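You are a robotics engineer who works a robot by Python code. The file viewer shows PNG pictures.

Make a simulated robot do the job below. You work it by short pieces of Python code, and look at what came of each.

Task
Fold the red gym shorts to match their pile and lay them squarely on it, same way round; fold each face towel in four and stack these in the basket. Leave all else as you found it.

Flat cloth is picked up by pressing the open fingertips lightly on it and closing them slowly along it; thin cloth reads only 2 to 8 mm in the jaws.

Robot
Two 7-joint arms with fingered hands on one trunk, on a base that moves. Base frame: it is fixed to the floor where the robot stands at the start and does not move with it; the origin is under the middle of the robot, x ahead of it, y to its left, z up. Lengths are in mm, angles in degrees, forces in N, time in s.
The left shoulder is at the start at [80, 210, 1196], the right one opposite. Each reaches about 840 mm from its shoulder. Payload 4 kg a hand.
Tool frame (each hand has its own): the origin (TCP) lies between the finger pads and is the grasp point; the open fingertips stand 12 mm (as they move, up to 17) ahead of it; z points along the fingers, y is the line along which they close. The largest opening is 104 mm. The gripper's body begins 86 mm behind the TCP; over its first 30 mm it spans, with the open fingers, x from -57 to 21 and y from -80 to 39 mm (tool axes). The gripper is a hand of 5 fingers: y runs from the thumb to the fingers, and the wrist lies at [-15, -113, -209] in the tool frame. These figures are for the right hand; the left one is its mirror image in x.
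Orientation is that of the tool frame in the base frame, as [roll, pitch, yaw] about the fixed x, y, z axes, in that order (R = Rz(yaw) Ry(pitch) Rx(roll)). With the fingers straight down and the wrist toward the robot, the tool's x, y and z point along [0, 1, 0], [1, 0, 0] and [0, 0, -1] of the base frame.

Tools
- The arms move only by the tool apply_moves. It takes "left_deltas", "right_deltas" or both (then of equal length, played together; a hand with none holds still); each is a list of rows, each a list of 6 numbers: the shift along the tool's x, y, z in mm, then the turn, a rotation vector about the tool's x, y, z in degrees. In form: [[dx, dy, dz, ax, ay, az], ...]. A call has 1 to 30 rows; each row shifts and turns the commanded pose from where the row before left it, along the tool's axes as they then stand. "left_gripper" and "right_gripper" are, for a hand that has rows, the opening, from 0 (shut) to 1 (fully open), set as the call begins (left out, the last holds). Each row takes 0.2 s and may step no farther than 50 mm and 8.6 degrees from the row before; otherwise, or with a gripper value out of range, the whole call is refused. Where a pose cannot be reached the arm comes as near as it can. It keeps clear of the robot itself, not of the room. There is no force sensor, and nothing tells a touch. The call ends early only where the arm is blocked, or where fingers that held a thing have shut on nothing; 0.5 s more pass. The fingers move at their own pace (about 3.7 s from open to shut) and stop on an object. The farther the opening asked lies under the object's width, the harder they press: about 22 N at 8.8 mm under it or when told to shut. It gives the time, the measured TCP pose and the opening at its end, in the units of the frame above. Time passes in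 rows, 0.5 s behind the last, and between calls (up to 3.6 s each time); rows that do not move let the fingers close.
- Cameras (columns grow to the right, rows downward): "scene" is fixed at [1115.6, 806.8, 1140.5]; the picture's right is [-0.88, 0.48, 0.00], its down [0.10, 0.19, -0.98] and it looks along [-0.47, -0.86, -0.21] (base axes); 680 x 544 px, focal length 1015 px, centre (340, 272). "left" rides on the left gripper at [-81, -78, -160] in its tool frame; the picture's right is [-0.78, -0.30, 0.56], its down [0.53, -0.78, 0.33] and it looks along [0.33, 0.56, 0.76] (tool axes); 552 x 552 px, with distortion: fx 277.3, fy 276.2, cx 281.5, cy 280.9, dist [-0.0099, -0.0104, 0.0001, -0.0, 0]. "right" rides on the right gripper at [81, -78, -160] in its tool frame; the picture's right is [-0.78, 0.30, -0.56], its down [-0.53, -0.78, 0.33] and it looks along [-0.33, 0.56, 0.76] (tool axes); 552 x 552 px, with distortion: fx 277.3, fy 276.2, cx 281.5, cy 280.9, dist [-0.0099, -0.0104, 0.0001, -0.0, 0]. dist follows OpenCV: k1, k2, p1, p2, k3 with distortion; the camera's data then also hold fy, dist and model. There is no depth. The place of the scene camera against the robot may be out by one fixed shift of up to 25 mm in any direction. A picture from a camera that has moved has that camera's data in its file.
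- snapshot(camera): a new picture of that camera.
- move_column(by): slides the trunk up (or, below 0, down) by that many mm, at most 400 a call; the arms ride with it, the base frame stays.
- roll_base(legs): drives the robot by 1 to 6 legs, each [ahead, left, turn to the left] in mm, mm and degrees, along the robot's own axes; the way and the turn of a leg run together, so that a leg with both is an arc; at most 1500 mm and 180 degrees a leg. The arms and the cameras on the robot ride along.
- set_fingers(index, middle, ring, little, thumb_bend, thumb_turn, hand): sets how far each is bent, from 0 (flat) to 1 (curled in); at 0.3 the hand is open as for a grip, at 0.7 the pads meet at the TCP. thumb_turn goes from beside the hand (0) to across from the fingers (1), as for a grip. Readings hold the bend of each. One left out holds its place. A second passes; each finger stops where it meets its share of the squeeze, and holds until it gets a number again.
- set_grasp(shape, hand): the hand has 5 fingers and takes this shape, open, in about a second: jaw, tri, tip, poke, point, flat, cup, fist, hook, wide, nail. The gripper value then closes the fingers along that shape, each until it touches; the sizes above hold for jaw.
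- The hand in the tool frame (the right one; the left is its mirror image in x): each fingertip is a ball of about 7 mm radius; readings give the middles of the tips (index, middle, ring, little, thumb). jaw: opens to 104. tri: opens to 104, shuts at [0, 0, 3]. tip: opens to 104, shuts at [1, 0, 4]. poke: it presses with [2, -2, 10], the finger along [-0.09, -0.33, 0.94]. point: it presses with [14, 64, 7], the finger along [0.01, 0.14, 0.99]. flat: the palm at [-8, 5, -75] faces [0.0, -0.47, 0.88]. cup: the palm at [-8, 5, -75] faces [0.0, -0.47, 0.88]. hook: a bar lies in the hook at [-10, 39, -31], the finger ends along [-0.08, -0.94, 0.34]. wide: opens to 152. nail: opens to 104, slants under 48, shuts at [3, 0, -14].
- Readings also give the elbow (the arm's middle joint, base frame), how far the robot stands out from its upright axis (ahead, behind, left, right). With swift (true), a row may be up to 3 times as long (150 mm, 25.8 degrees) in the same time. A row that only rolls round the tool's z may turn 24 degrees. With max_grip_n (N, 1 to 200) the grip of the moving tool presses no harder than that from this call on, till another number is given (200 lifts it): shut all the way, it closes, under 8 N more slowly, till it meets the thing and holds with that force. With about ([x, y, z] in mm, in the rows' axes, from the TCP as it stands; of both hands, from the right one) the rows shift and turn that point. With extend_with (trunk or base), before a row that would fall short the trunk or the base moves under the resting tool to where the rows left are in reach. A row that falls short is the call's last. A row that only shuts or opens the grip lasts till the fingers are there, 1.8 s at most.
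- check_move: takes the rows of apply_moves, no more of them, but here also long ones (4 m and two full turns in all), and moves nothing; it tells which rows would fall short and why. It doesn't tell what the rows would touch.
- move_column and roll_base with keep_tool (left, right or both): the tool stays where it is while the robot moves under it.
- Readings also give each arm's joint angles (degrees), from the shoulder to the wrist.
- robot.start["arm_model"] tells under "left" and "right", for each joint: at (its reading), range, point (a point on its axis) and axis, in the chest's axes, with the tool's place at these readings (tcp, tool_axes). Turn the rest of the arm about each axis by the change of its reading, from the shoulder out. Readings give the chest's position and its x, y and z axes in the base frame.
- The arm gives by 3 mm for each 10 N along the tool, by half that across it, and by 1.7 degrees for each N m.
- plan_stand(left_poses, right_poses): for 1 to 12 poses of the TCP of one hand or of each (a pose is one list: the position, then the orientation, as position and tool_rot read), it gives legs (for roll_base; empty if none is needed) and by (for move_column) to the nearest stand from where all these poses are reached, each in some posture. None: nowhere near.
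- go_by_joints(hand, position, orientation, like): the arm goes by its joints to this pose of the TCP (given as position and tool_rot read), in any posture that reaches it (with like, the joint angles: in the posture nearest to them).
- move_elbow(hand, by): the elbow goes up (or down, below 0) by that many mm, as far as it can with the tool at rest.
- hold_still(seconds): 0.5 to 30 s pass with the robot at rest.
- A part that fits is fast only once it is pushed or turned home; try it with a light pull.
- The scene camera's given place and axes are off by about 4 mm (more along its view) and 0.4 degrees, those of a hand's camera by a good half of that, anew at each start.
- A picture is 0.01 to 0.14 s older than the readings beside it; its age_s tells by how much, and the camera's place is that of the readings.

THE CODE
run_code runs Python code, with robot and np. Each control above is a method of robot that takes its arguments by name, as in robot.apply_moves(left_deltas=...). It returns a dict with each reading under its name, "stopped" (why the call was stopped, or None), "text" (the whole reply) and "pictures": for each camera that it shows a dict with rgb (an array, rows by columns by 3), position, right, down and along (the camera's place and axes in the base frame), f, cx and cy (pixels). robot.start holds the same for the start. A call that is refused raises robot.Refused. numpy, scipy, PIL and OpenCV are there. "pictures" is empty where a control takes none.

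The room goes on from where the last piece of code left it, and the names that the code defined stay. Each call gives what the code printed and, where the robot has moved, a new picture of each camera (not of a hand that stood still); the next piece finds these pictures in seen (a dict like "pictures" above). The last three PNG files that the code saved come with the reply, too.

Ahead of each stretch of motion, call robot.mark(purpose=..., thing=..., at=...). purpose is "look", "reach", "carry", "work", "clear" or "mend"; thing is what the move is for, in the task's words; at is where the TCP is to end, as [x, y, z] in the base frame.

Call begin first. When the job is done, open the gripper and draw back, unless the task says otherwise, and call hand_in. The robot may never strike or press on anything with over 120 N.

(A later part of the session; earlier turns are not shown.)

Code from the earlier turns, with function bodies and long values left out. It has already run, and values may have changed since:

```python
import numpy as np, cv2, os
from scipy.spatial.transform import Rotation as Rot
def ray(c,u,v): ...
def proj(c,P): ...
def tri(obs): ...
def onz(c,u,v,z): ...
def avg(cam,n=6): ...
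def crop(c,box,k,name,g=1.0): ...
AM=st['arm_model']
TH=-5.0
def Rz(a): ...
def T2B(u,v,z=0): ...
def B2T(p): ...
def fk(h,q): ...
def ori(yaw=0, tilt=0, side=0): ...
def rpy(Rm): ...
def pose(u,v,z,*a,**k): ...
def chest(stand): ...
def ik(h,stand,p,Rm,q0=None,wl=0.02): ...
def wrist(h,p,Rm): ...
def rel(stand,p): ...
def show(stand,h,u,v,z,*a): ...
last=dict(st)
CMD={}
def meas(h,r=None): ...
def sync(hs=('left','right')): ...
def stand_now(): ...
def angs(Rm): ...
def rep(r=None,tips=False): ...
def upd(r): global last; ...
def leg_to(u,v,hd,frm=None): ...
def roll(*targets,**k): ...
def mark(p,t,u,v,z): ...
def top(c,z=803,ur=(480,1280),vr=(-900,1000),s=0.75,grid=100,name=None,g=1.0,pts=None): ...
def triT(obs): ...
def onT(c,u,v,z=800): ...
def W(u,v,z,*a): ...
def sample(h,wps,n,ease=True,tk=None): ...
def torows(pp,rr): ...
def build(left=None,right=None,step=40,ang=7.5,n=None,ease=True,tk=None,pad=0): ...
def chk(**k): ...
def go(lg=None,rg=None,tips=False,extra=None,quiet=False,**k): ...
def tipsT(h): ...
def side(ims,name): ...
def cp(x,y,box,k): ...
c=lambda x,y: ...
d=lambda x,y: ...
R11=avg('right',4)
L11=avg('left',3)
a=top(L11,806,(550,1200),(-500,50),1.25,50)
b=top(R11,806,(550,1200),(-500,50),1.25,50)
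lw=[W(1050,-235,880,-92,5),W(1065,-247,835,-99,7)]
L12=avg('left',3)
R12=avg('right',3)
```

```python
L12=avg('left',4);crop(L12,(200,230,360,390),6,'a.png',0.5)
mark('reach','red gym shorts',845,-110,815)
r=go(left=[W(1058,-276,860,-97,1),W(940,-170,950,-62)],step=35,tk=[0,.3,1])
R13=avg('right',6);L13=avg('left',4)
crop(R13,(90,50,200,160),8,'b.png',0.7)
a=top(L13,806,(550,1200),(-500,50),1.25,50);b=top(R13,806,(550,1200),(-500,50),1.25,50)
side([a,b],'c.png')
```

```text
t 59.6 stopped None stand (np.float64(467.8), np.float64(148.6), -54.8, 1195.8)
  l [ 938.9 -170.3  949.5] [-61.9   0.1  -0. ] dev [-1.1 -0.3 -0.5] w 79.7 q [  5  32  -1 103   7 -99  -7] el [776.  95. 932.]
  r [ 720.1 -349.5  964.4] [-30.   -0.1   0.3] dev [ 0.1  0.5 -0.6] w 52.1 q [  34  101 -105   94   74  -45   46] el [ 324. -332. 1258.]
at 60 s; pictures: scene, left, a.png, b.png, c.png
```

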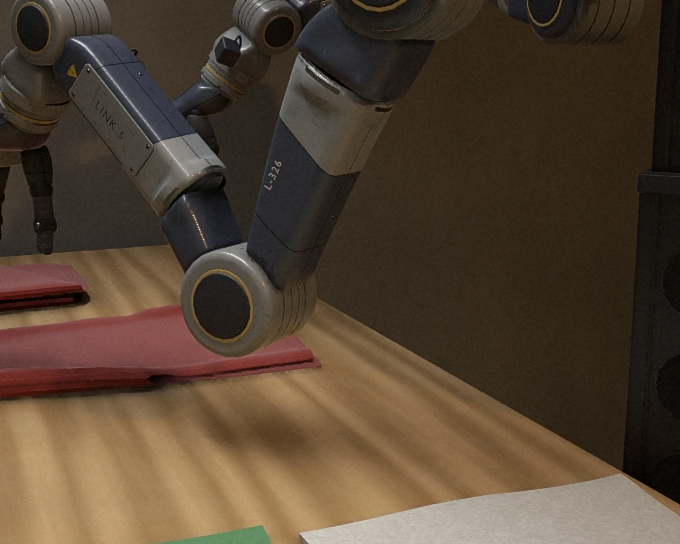

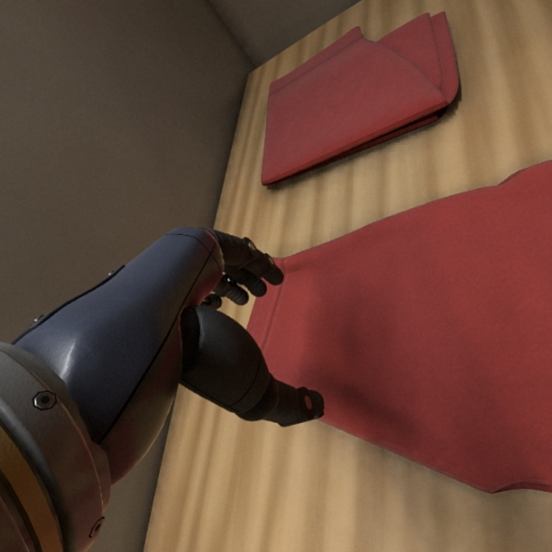

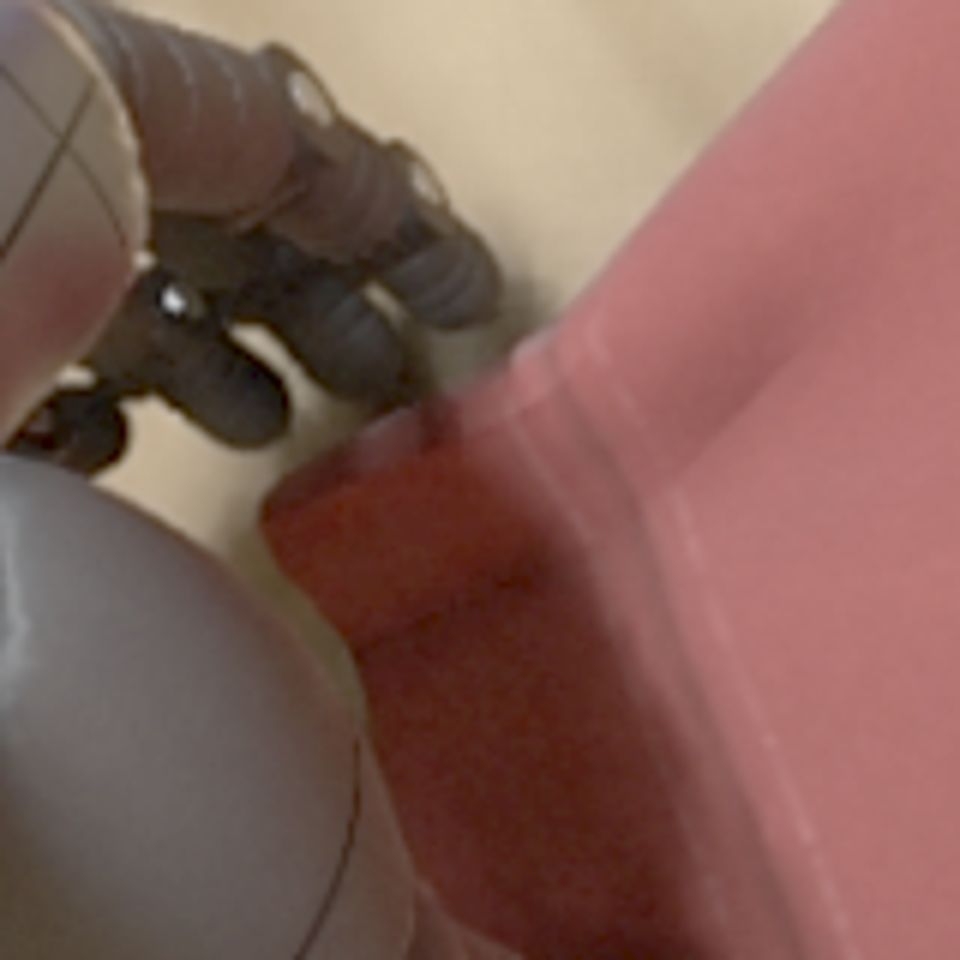

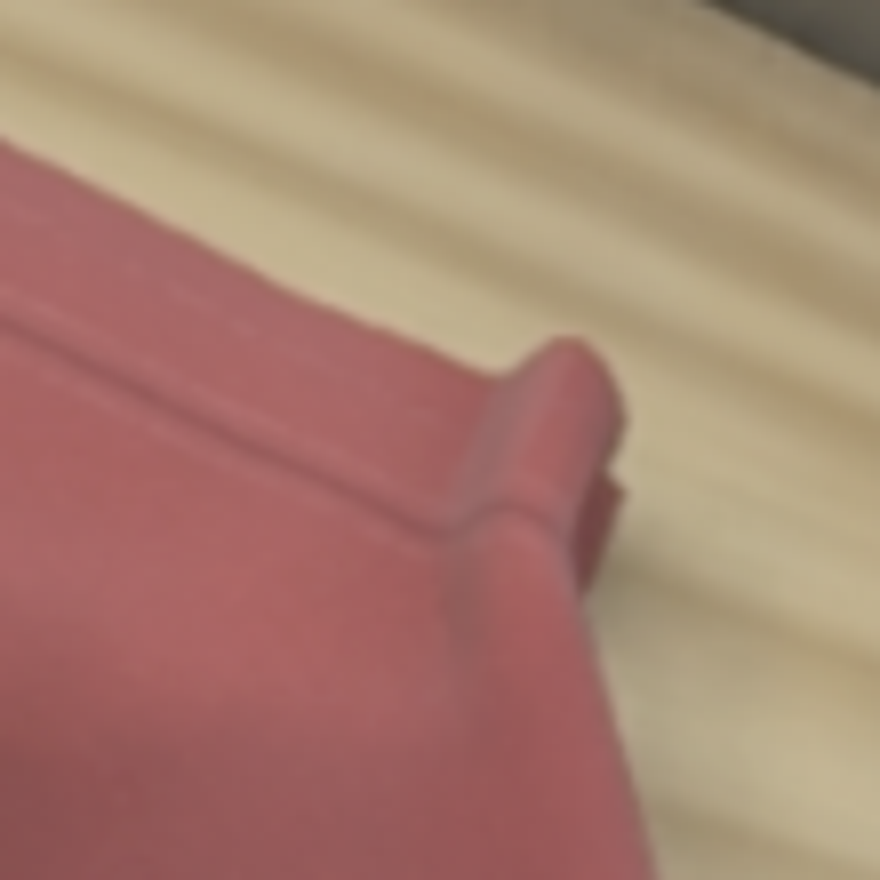

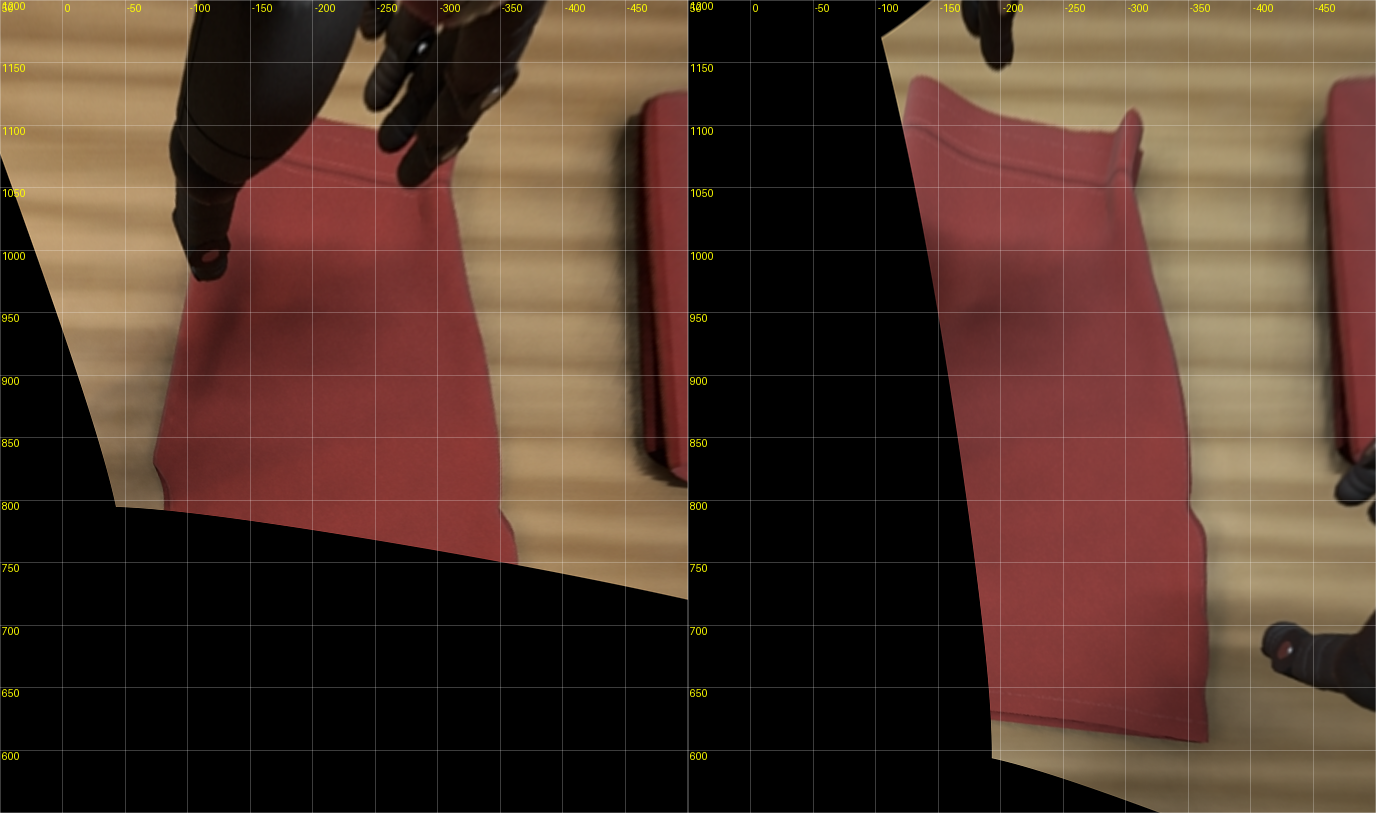

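```python
def show(stand,h,u,v,z,*a,q0=None):
    p=T2B(u,v,z);Rm=ori(*a);q,e,pts=ik(h,stand,p,Rm,q0=np.array(q0 if q0 is not None else last[h+'_joint angles'],float))
    w=rel(stand,wrist(h,p,Rm));sh=np.array(AM[h]['point'][1]);c,Rc=chest(stand)
    print(h[0],np.round([u,v,z]),a,'err %.1f'%e,'q',q.round().astype(int),'d %.0f'%np.linalg.norm(w-sh),'el',B2T(c+Rc@pts[3]).round())
s=(340,10,-35,1196)
show(s,'left',855,-111,816,-16.5,0,-4);show(s,'right',824,-321,816,-0.5,0,4)
show(s,'left',880,-150,1090,-30,25,-4);show(s,'right',810,-350,1090,-14,25,4)
e1=np.array([np.cos(np.radians(4.2)),np.sin(np.radians(4.2))]);e2=np.array([e1[1],-e1[0]]);C=np.array([1101,-441.])
def lay(h,s_,z,t):
    p=C-e1*(33 if h=='left' else 245)+e2*s_
    return (p[0],p[1],z,-85.8+(-8 if h=='left' else 8),t,(-4 if h=='left' else 4))
for s in ((465,-140,-50,1196),(470,-170,-42,1196),(470,-130,-58,1196)):
    print(s)
    for h in ('left','right'):
        show(s,h,*lay(h,280,1085,30));show(s,h,*lay(h,32,850,35))
```

```text
l [ 855 -111  816] (-16.5, 0, -4) err 0.0 q [ -1   9  -4 103 -11 -76  24] d 345 el [546. 125. 896.]
r [ 824 -321  816] (-0.5, 0, 4) err 0.0 q [  16   79 -111   66   74  -30   29] d 483 el [ 454. -448. 1145.]
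l [ 880 -150 1090] (-30, 25, -4) err 0.0 q [ -2  37  -3 120  -4 -95   8] d 267 el [659.  39. 946.]
r [ 810 -350 1090] (-14, 25, 4) err 0.0 q [ 36  99 -91  99  48 -45  66] d 360 el [ 363. -492. 1244.]
(465, -140, -50, 1196)
l [1089. -723. 1085.] (-93.8, 30, -4) err 38.9 q [  4  90  27   2  35 -52 -68] d 647 el [ 877. -287. 1177.]
l [1070. -475.  850.] (-93.8, 35, -4) err 0.0 q [ 15  42  25  45  56 -79 -88] d 539 el [ 826. -180.  962.]
r [ 877. -738. 1085.] (-77.8, 30, 4) err 0.0 q [   3  103 -111   60   43  -74   99] d 499 el [ 514. -577. 1273.]
r [ 859. -491.  850.] (-77.8, 35, 4) err 0.0 q [ -25   74 -120   61   29 -100  134] d 496 el [ 612. -470. 1122.]
(470, -170, -42, 1196)
l [1089. -723. 1085.] (-93.8, 30, -4) err 42.6 q [ -4  90  27   2  35 -52 -69] d 651 el [ 871. -286. 1176.]
l [1070. -475.  850.] (-93.8, 35, -4) err 0.0 q [  8  44  24  43  56 -78 -89] d 545 el [ 826. -180.  967.]
r [ 877. -738. 1085.] (-77.8, 30, 4) err 0.0 q [  15  106 -110   75   43  -82  105] d 451 el [ 527. -628. 1287.]
r [ 859. -491.  850.] (-77.8, 35, 4) err 0.0 q [ -20   73 -120   69   30 -108  139] d 473 el [ 649. -503. 1118.]
(470, -130, -58, 1196)
l [1089. -723. 1085.] (-93.8, 30, -4) err 19.2 q [ 12  90  26   2  35 -55 -68] d 623 el [ 894. -304. 1178.]
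l [1070. -475.  850.] (-93.8, 35, -4) err 0.0 q [ 22  38  26  53  56 -81 -86] d 521 el [ 823. -192.  948.]
r [ 877. -738. 1085.] (-77.8, 30, 4) err 0.0 q [  -8  101 -113   49   45  -68   94] d 530 el [ 510. -541. 1263.]
r [ 859. -491.  850.] (-77.8, 35, 4) err 0.0 q [ -33   74 -120   56   28  -95  131] d 513 el [ 590. -446. 1122.]
at 60 s; pictures: none, as the robot has not moved
```

```python
for s in ((485,-195,-58,1196),):
    for h in ('left','right'):
        show(s,h,*lay(h,280,1085,35));show(s,h,*lay(h,32,850,35))
r=roll((340,10,-35))
lw=[W(862,-110,880,-17,0,-4),W(855,-111,848,-16.5,0,-4)];rw=[W(815,-325,880,-1,0,4),W(824,-321,848,-0.5,0,4)]
chk(left=lw,right=rw)
r=go(left=lw,right=rw,lg=0.68,rg=0.68,step=25,tk=[0,.7,1])
L14=avg('left',4);R14=avg('right',4)
a=top(L14,806,(550,1200),(-450,50),1.35,50,pts=tipsT('left')+tipsT('right'));b=top(R14,806,(550,1200),(-450,50),1.35,50,pts=tipsT('left')+tipsT('right'))
side([a,b],'c.png')
```

```text
l [1089. -723. 1085.] (-93.8, 35, -4) err 0.0 q [ 12  73  21  34  43 -70 -62] d 561 el [ 894. -358. 1091.]
l [1070. -475.  850.] (-93.8, 35, -4) err 0.0 q [ 26  30  27  64  59 -90 -85] d 489 el [ 817. -229.  929.]
r [ 877. -738. 1085.] (-77.8, 35, 4) err 0.0 q [  -8  102 -111   65   37  -81  105] d 484 el [ 521. -607. 1267.]
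r [ 859. -491.  850.] (-77.8, 35, 4) err 0.0 q [ -40   73 -119   58   31 -102  135] d 505 el [ 619. -479. 1119.]
t 61.7 stopped None stand (np.float64(339.4), np.float64(14.9), -35.0, 1195.8)
  l [ 892.8 -129.3  949.9] [-42.2   0.1  -0. ] dev [0. 0. 0.] w 79.7 q [  5  32  -1 103   7 -99  -7] el [651.  65. 932.]
  r [ 746.8 -371.8  964.4] [-10.3  -0.1   0.3] dev [0. 0. 0.] w 52.1 q [  35  101 -105   94   74  -45   46] el [ 369. -489. 1258.]
6 rows: every row is in reach
left fingertips at the last pose, as now bent (base frame): [[884.0, -207.0, 844.0], [890.0, -192.0, 843.0], [896.0, -177.0, 845.0], [902.0, -161.0, 859.0], [798.0, -167.0, 845.0]]
right fingertips at the last pose, as now bent (base frame): [[827.0, -388.0, 845.0], [825.0, -405.0, 844.0], [823.0, -422.0, 846.0], [825.0, -438.0, 857.0], [759.0, -388.0, 845.0]]
t 63.8 stopped None stand (np.float64(339.4), np.float64(14.9), -35.0, 1197.5)
  l [ 855.3 -110.5  847.2] [-16.4  -0.1  -3.8] dev [ 0.3  0.5 -0.8] w 69.4 q [ -2  11  -3 107 -11 -82  23] el [556. 115. 899.]
  r [ 824.5 -320.6  847.8] [-0.6 -0.1  3.9] dev [ 0.5  0.4 -0.2] w 68.2 q [  18   83 -110   70   74  -33   31] el [ 451. -456. 1167.]
at 64 s; pictures: scene, right, left, c.png
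```

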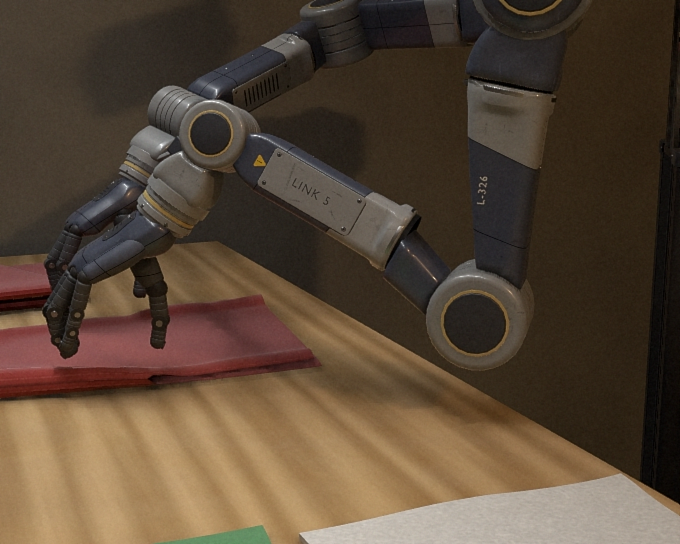

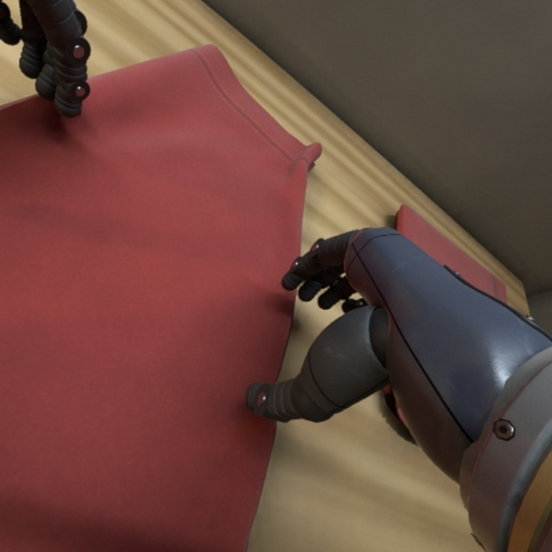

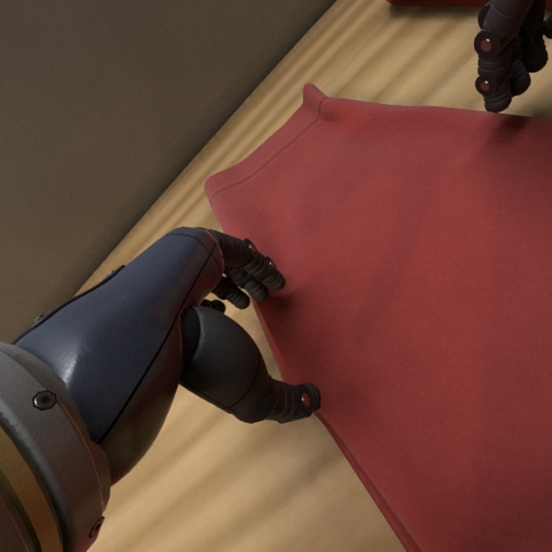

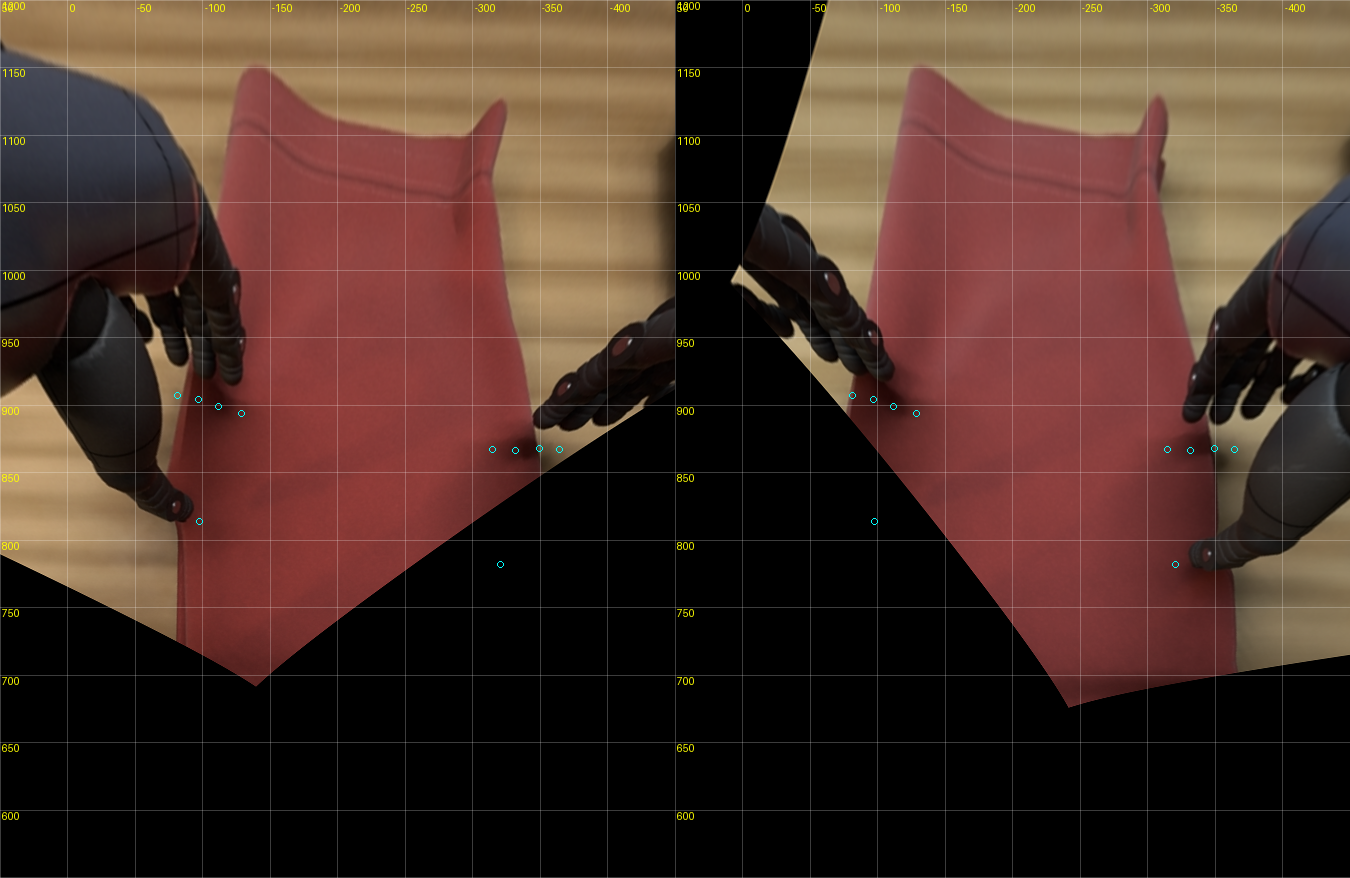

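```python
r=go(left=[W(855,-114,813,-16.5,0,-4)],right=[W(825,-320,813,-0.5,0,4)],step=10)
r=go(left=[W(855,-114,812,-16.5,0,-4)],right=[W(825,-320,812,-0.5,0,4)],n=2,pad=9,lg=0,rg=0,tips=True)
L15=avg('left',3);R15=avg('right',3);S15=avg('scene',3)
side([crop(L15,(200,220,400,440),3,'t.png',0.6),crop(R15,(190,220,390,440),3,'t.png',0.6)],'a.png');os.remove('t.png')
crop(S15,(0,280,340,430),4,'b.png',0.6)
```

```text
t 65.3 stopped None stand (np.float64(339.4), np.float64(14.9), -35.0, 1197.6)
  l [ 855.2 -112.8  815.4] [-16.3   0.2  -3.8] dev [0.2 1.2 2.4] w 69.4 q [ -2   8  -3 103 -11 -75  24] el [543. 125. 898.]
  r [ 825.7 -319.5  814.7] [-0.7  0.1  3.9] dev [0.7 0.5 1.7] w 68.2 q [  16   78 -111   66   71  -30   31] el [ 455. -449. 1144.]
t 71.2 stopped None stand (np.float64(339.4), np.float64(14.9), -35.0, 1197.5)
  l [ 855.3 -115.5  816.3] [-16.5   0.3  -4. ] dev [ 0.3 -1.5  4.3] w 2.2 q [ -2   8  -3 103 -11 -75  24] el [545. 123. 898.]
    tips [[-5.1, -1.4, 3.2], [12.4, 0.3, 4.1], [27.2, 0.1, -0.1], [42.9, 39.8, -12.1], [0.6, -19.8, 1.7]] [0.72, 0.71, 0.72, 0.45, 0.59, 1.0]
  r [ 825.3 -318.6  814.7] [-0.6  0.2  4.1] dev [0.3 1.4 2.7] w 3.7 q [  16   78 -111   66   71  -30   31] el [ 455. -449. 1143.]
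    tips [[6.0, -0.8, 3.0], [-7.8, -1.3, 3.4], [-26.6, -0.6, -0.2], [-42.1, 39.0, -11.4], [1.2, -21.7, 1.9]] [0.71, 0.72, 0.72, 0.46, 0.58, 1.0]
at 73 s; pictures: scene, right, left, a.png, b.png
```

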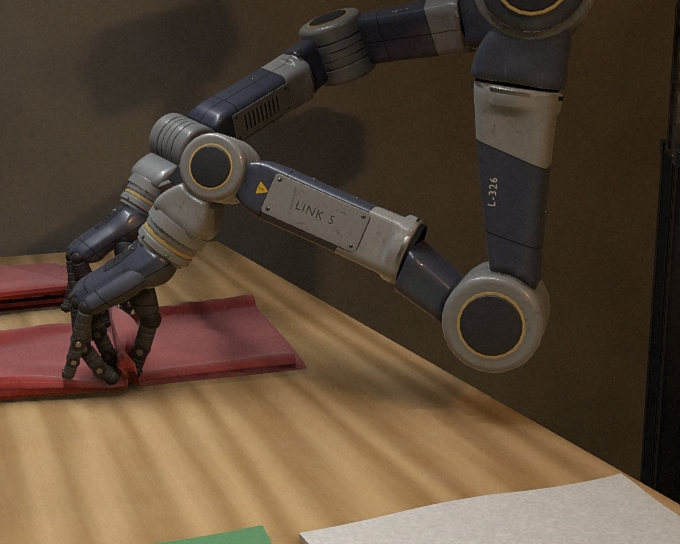

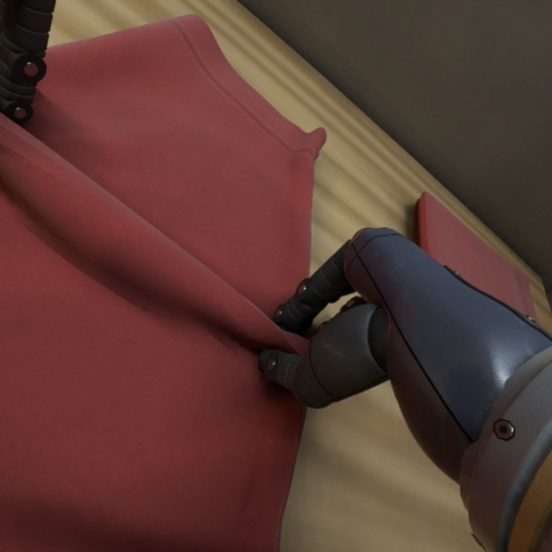

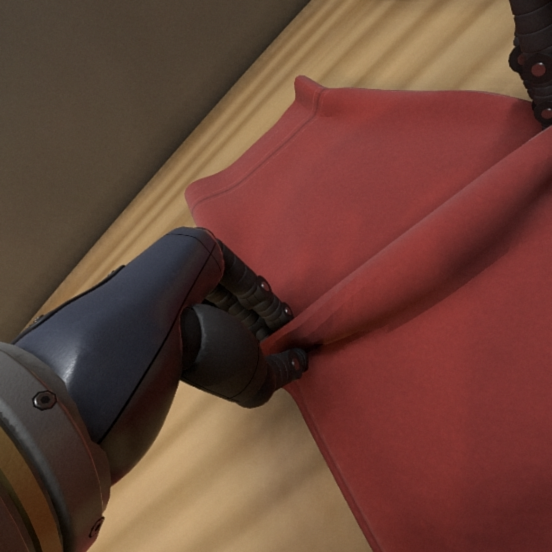

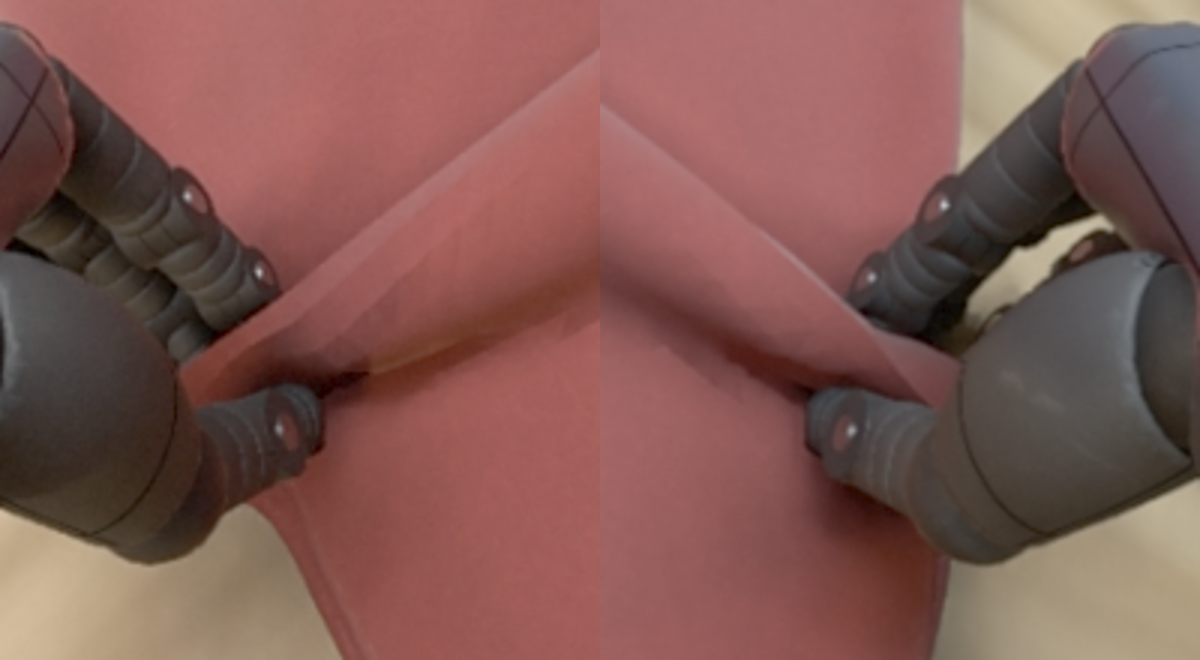

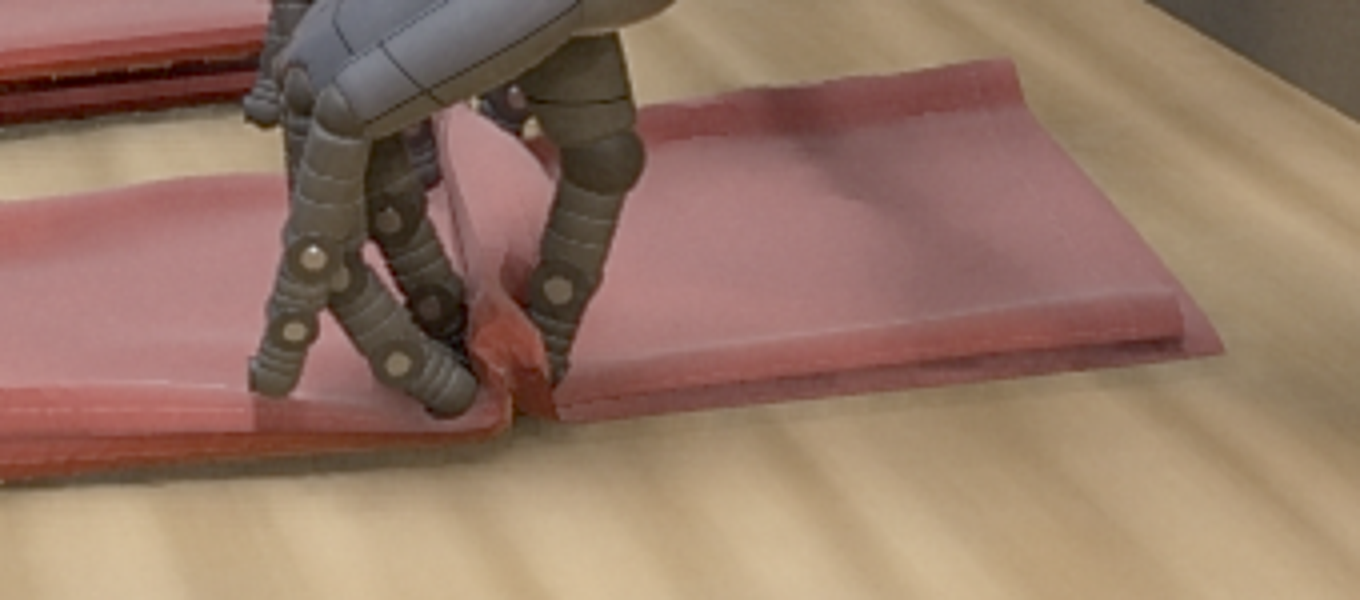

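```python
mark('carry','red gym shorts',965,-483,850)
r=go(left=[W(855,-114,890,-16.5,3,-4)],right=[W(825,-320,890,-0.5,3,4)],step=16,tips=True)
L16=avg('left',3);R16=avg('right',3);S16=avg('scene',3)
side([crop(L16,(200,220,400,440),3,'t.png',0.6),crop(R16,(190,220,390,440),3,'t.png',0.6)],'a.png');os.remove('t.png')
crop(S16,(0,220,340,430),4,'b.png',0.6)
```

```text
t 74.4 stopped None stand (np.float64(339.4), np.float64(14.9), -35.0, 1196.0)
  l [ 855.1 -113.7  889.9] [-16.6   2.6  -4.2] dev [ 0.1  0.3 -0.1] w 1.6 q [ -3  14  -3 112 -11 -88  22] el [569. 104. 901.]
    tips [[-5.0, 0.0, 2.9], [12.4, 0.3, 4.1], [27.2, 0.1, -0.1], [42.9, 39.8, -12.1], [-0.3, -18.8, 2.6]] [0.71, 0.71, 0.72, 0.45, 0.61, 1.0]
  r [ 825.5 -319.1  889.7] [-0.6  3.1  4.1] dev [ 0.5  0.9 -0.3] w 3.4 q [  20   87 -108   76   73  -34   35] el [ 439. -464. 1188.]
    tips [[6.4, 0.3, 2.8], [-6.8, -0.3, 4.5], [-26.6, -0.6, -0.2], [-42.1, 39.0, -11.4], [0.6, -19.6, 2.0]] [0.71, 0.72, 0.72, 0.46, 0.58, 1.0]
at 75 s; pictures: scene, right, left, a.png, b.png
```

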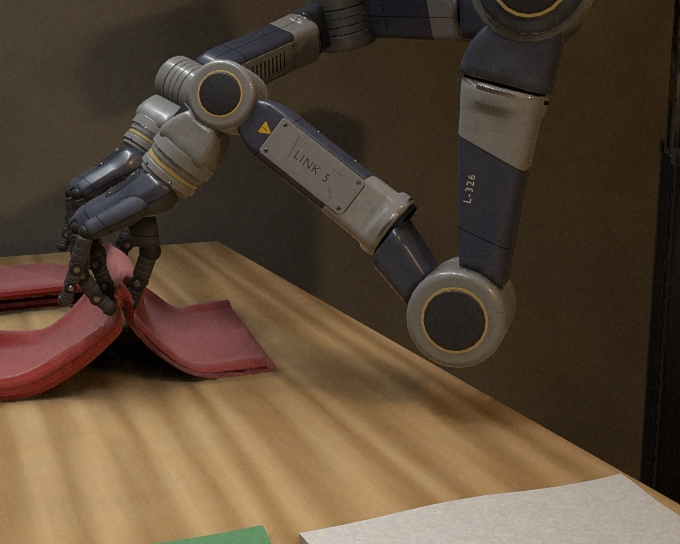

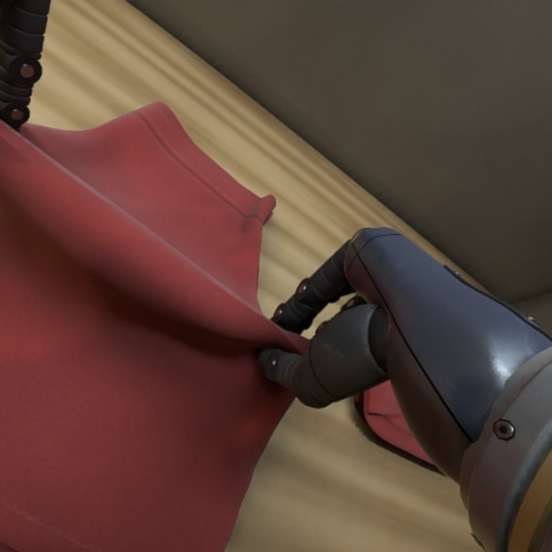

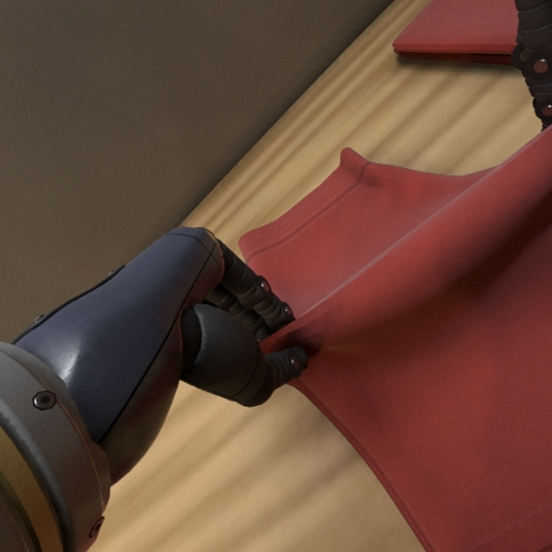

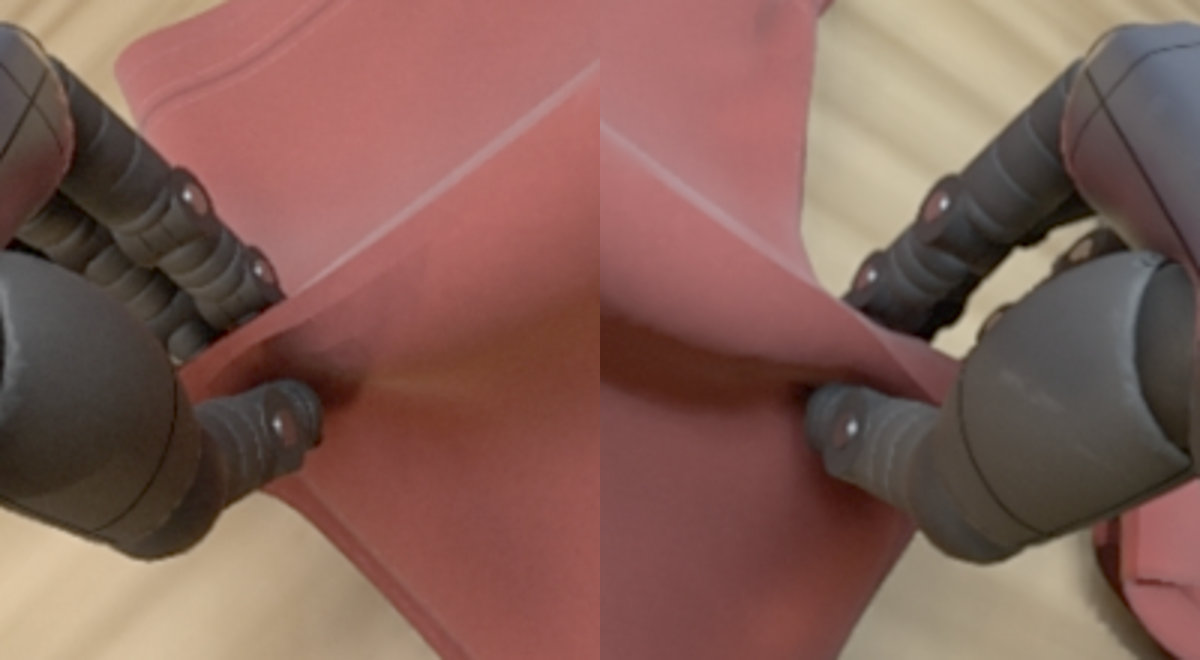

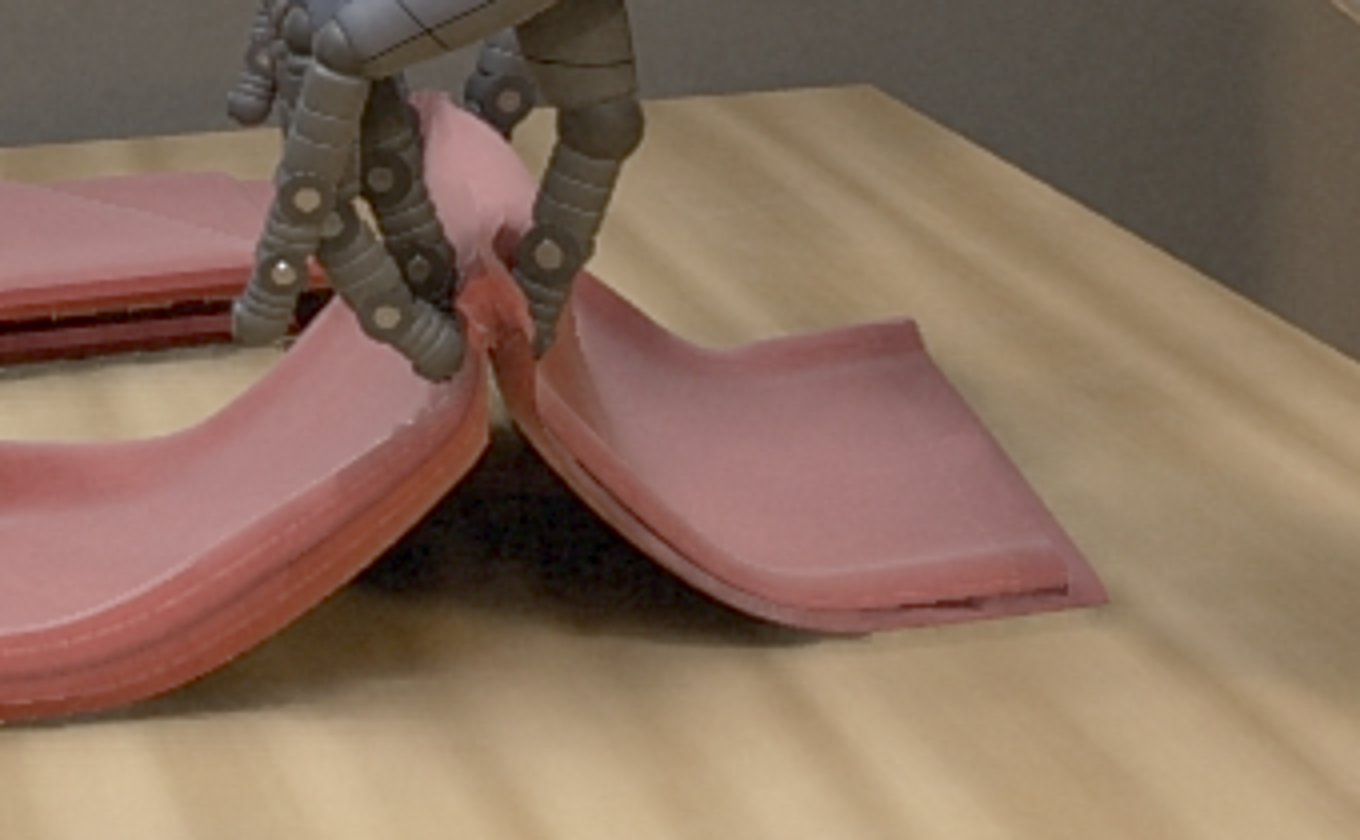

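```python
def frame(u,v,z,yaw,tilt): return T2B(u,v,z),Rz(TH+yaw)@Rot.from_euler('y',-tilt,degrees=True).as_matrix()
def attach(G):
    return {h:(G[1].T@(CMD[h][0]-G[0]),G[1].T@CMD[h][1]) for h in ('left','right')}
def both(OFF,*Gs):
    return {h:[(G[0]+G[1]@OFF[h][0],G[1]@OFF[h][1]) for G in Gs] for h in OFF}
OFF=attach(frame(840,-217,890,-8.3,3))
print({h:OFF[h][0].round(1) for h in OFF})
Gs=[frame(843,-217,965,-9,8),frame(860,-222,1040,-16,16),frame(900,-238,1085,-31,23),frame(950,-260,1100,-47,29),frame(995,-275,1103,-62.8,33)]
k=both(OFF,*Gs)
chk(**k,tk=[0,.2,.4,.6,.8,1],step=30,ang=5)
```

```text
{'left': array([ -0. , 104.1,   0. ]), 'right': array([   0. , -104.1,   -0. ])}
22 rows: every row is in reach
left fingertips at the last pose, as now bent (base frame): [[1059.0, -323.0, 1100.0], [1077.0, -320.0, 1100.0], [1090.0, -315.0, 1103.0], [1111.0, -338.0, 1135.0], [1061.0, -306.0, 1091.0]]
right fingertips at the last pose, as now bent (base frame): [[877.0, -398.0, 1101.0], [865.0, -404.0, 1099.0], [847.0, -413.0, 1103.0], [848.0, -445.0, 1134.0], [863.0, -385.0, 1091.0]]
at 75 s; pictures: scene
```

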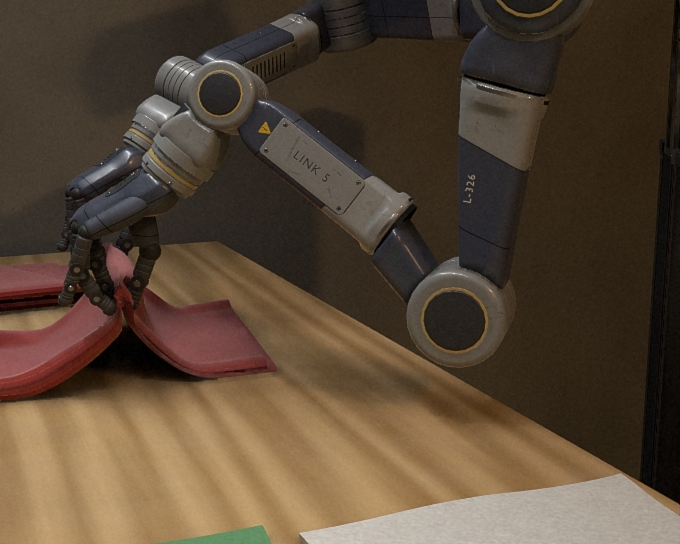

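```python
r=go(**k,tk=[0,.2,.4,.6,.8,1],step=30,ang=5)
S17=avg('scene',3);crop(S17,(0,0,340,400),3,'b.png',0.6)
```

```text
t 80.2 stopped None stand (np.float64(339.4), np.float64(14.9), -35.0, 1195.7)
  l [1088.2 -226.6 1102.3] [-72.3  32.7   0.6] dev [ 0.6  0.8 -0.7] w 1.6 q [ 14  69   9  48  47 -73 -53] el [ 779.   37. 1069.]
  r [ 902.7 -322.  1103.2] [-53.3  32.9  -0.7] dev [0.3 0.6 0.2] w 3.4 q [  -8  102 -103   66   36  -89   96] el [ 538. -356. 1261.]
at 82 s; pictures: scene, right, left, b.png
```

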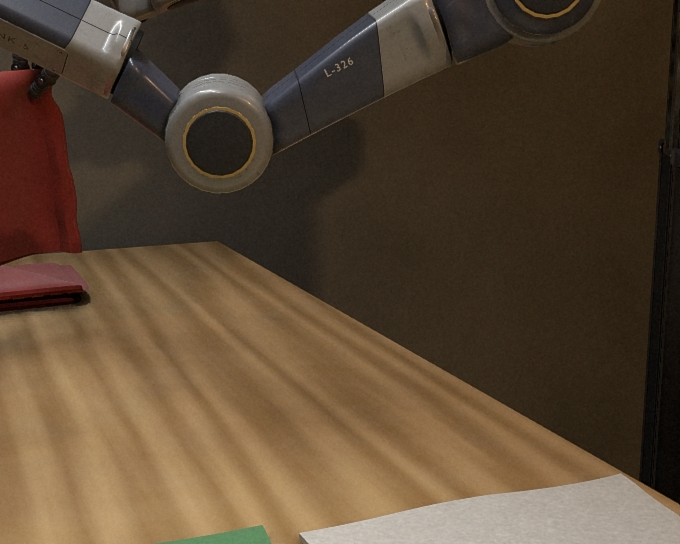

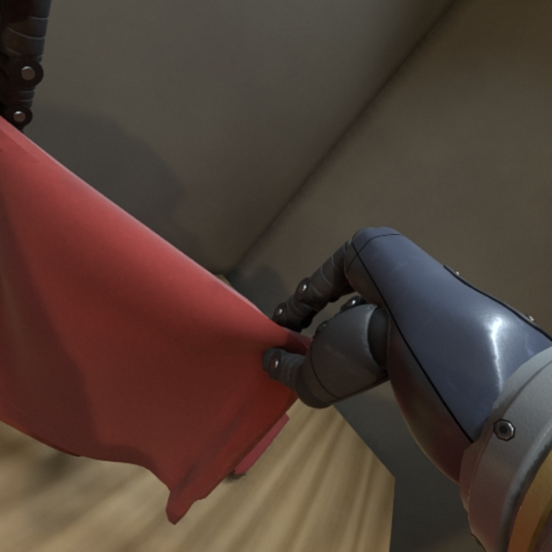

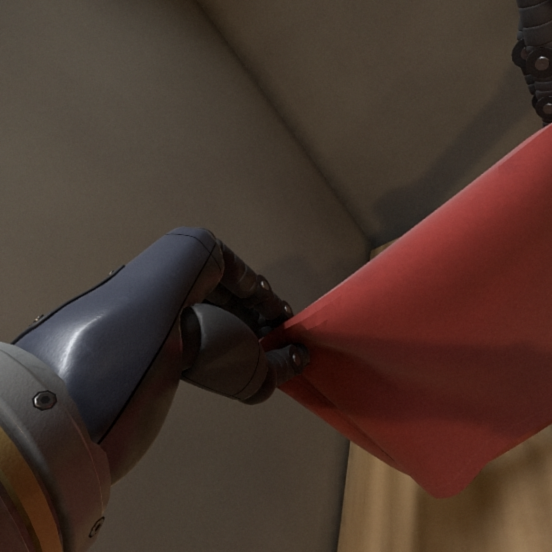

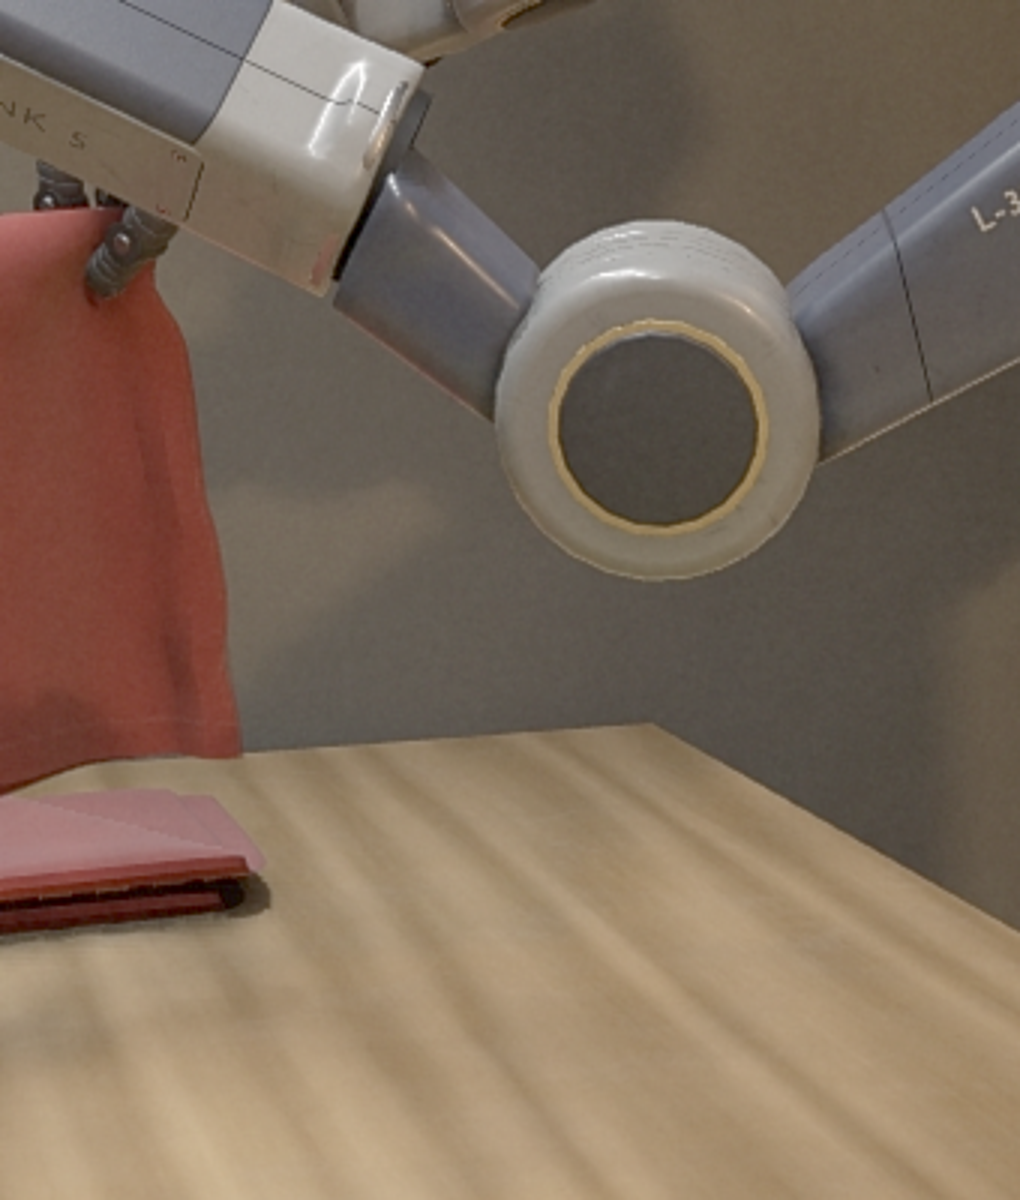

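```python
r=roll((483,-200,-58))
S18=avg('scene',3);crop(S18,(0,60,240,340),4,'b.png',0.6)
```

```text
t 85.9 stopped None stand (np.float64(482.1), np.float64(-206.9), -58.7, 1195.7)
  l [1073.8 -721.8 1102.7] [-95.8  32.7   0.7] dev [0. 0. 0.] w 1.6 q [ 14  69   9  48  47 -73 -53] el [ 896. -357. 1069.]
  r [ 865.4 -735.3 1103. ] [-76.9  32.9  -0.7] dev [0. 0. 0.] w 3.4 q [  -8  102 -103   66   36  -89   96] el [ 518. -619. 1261.]
at 88 s; pictures: scene, right, left, b.png
```

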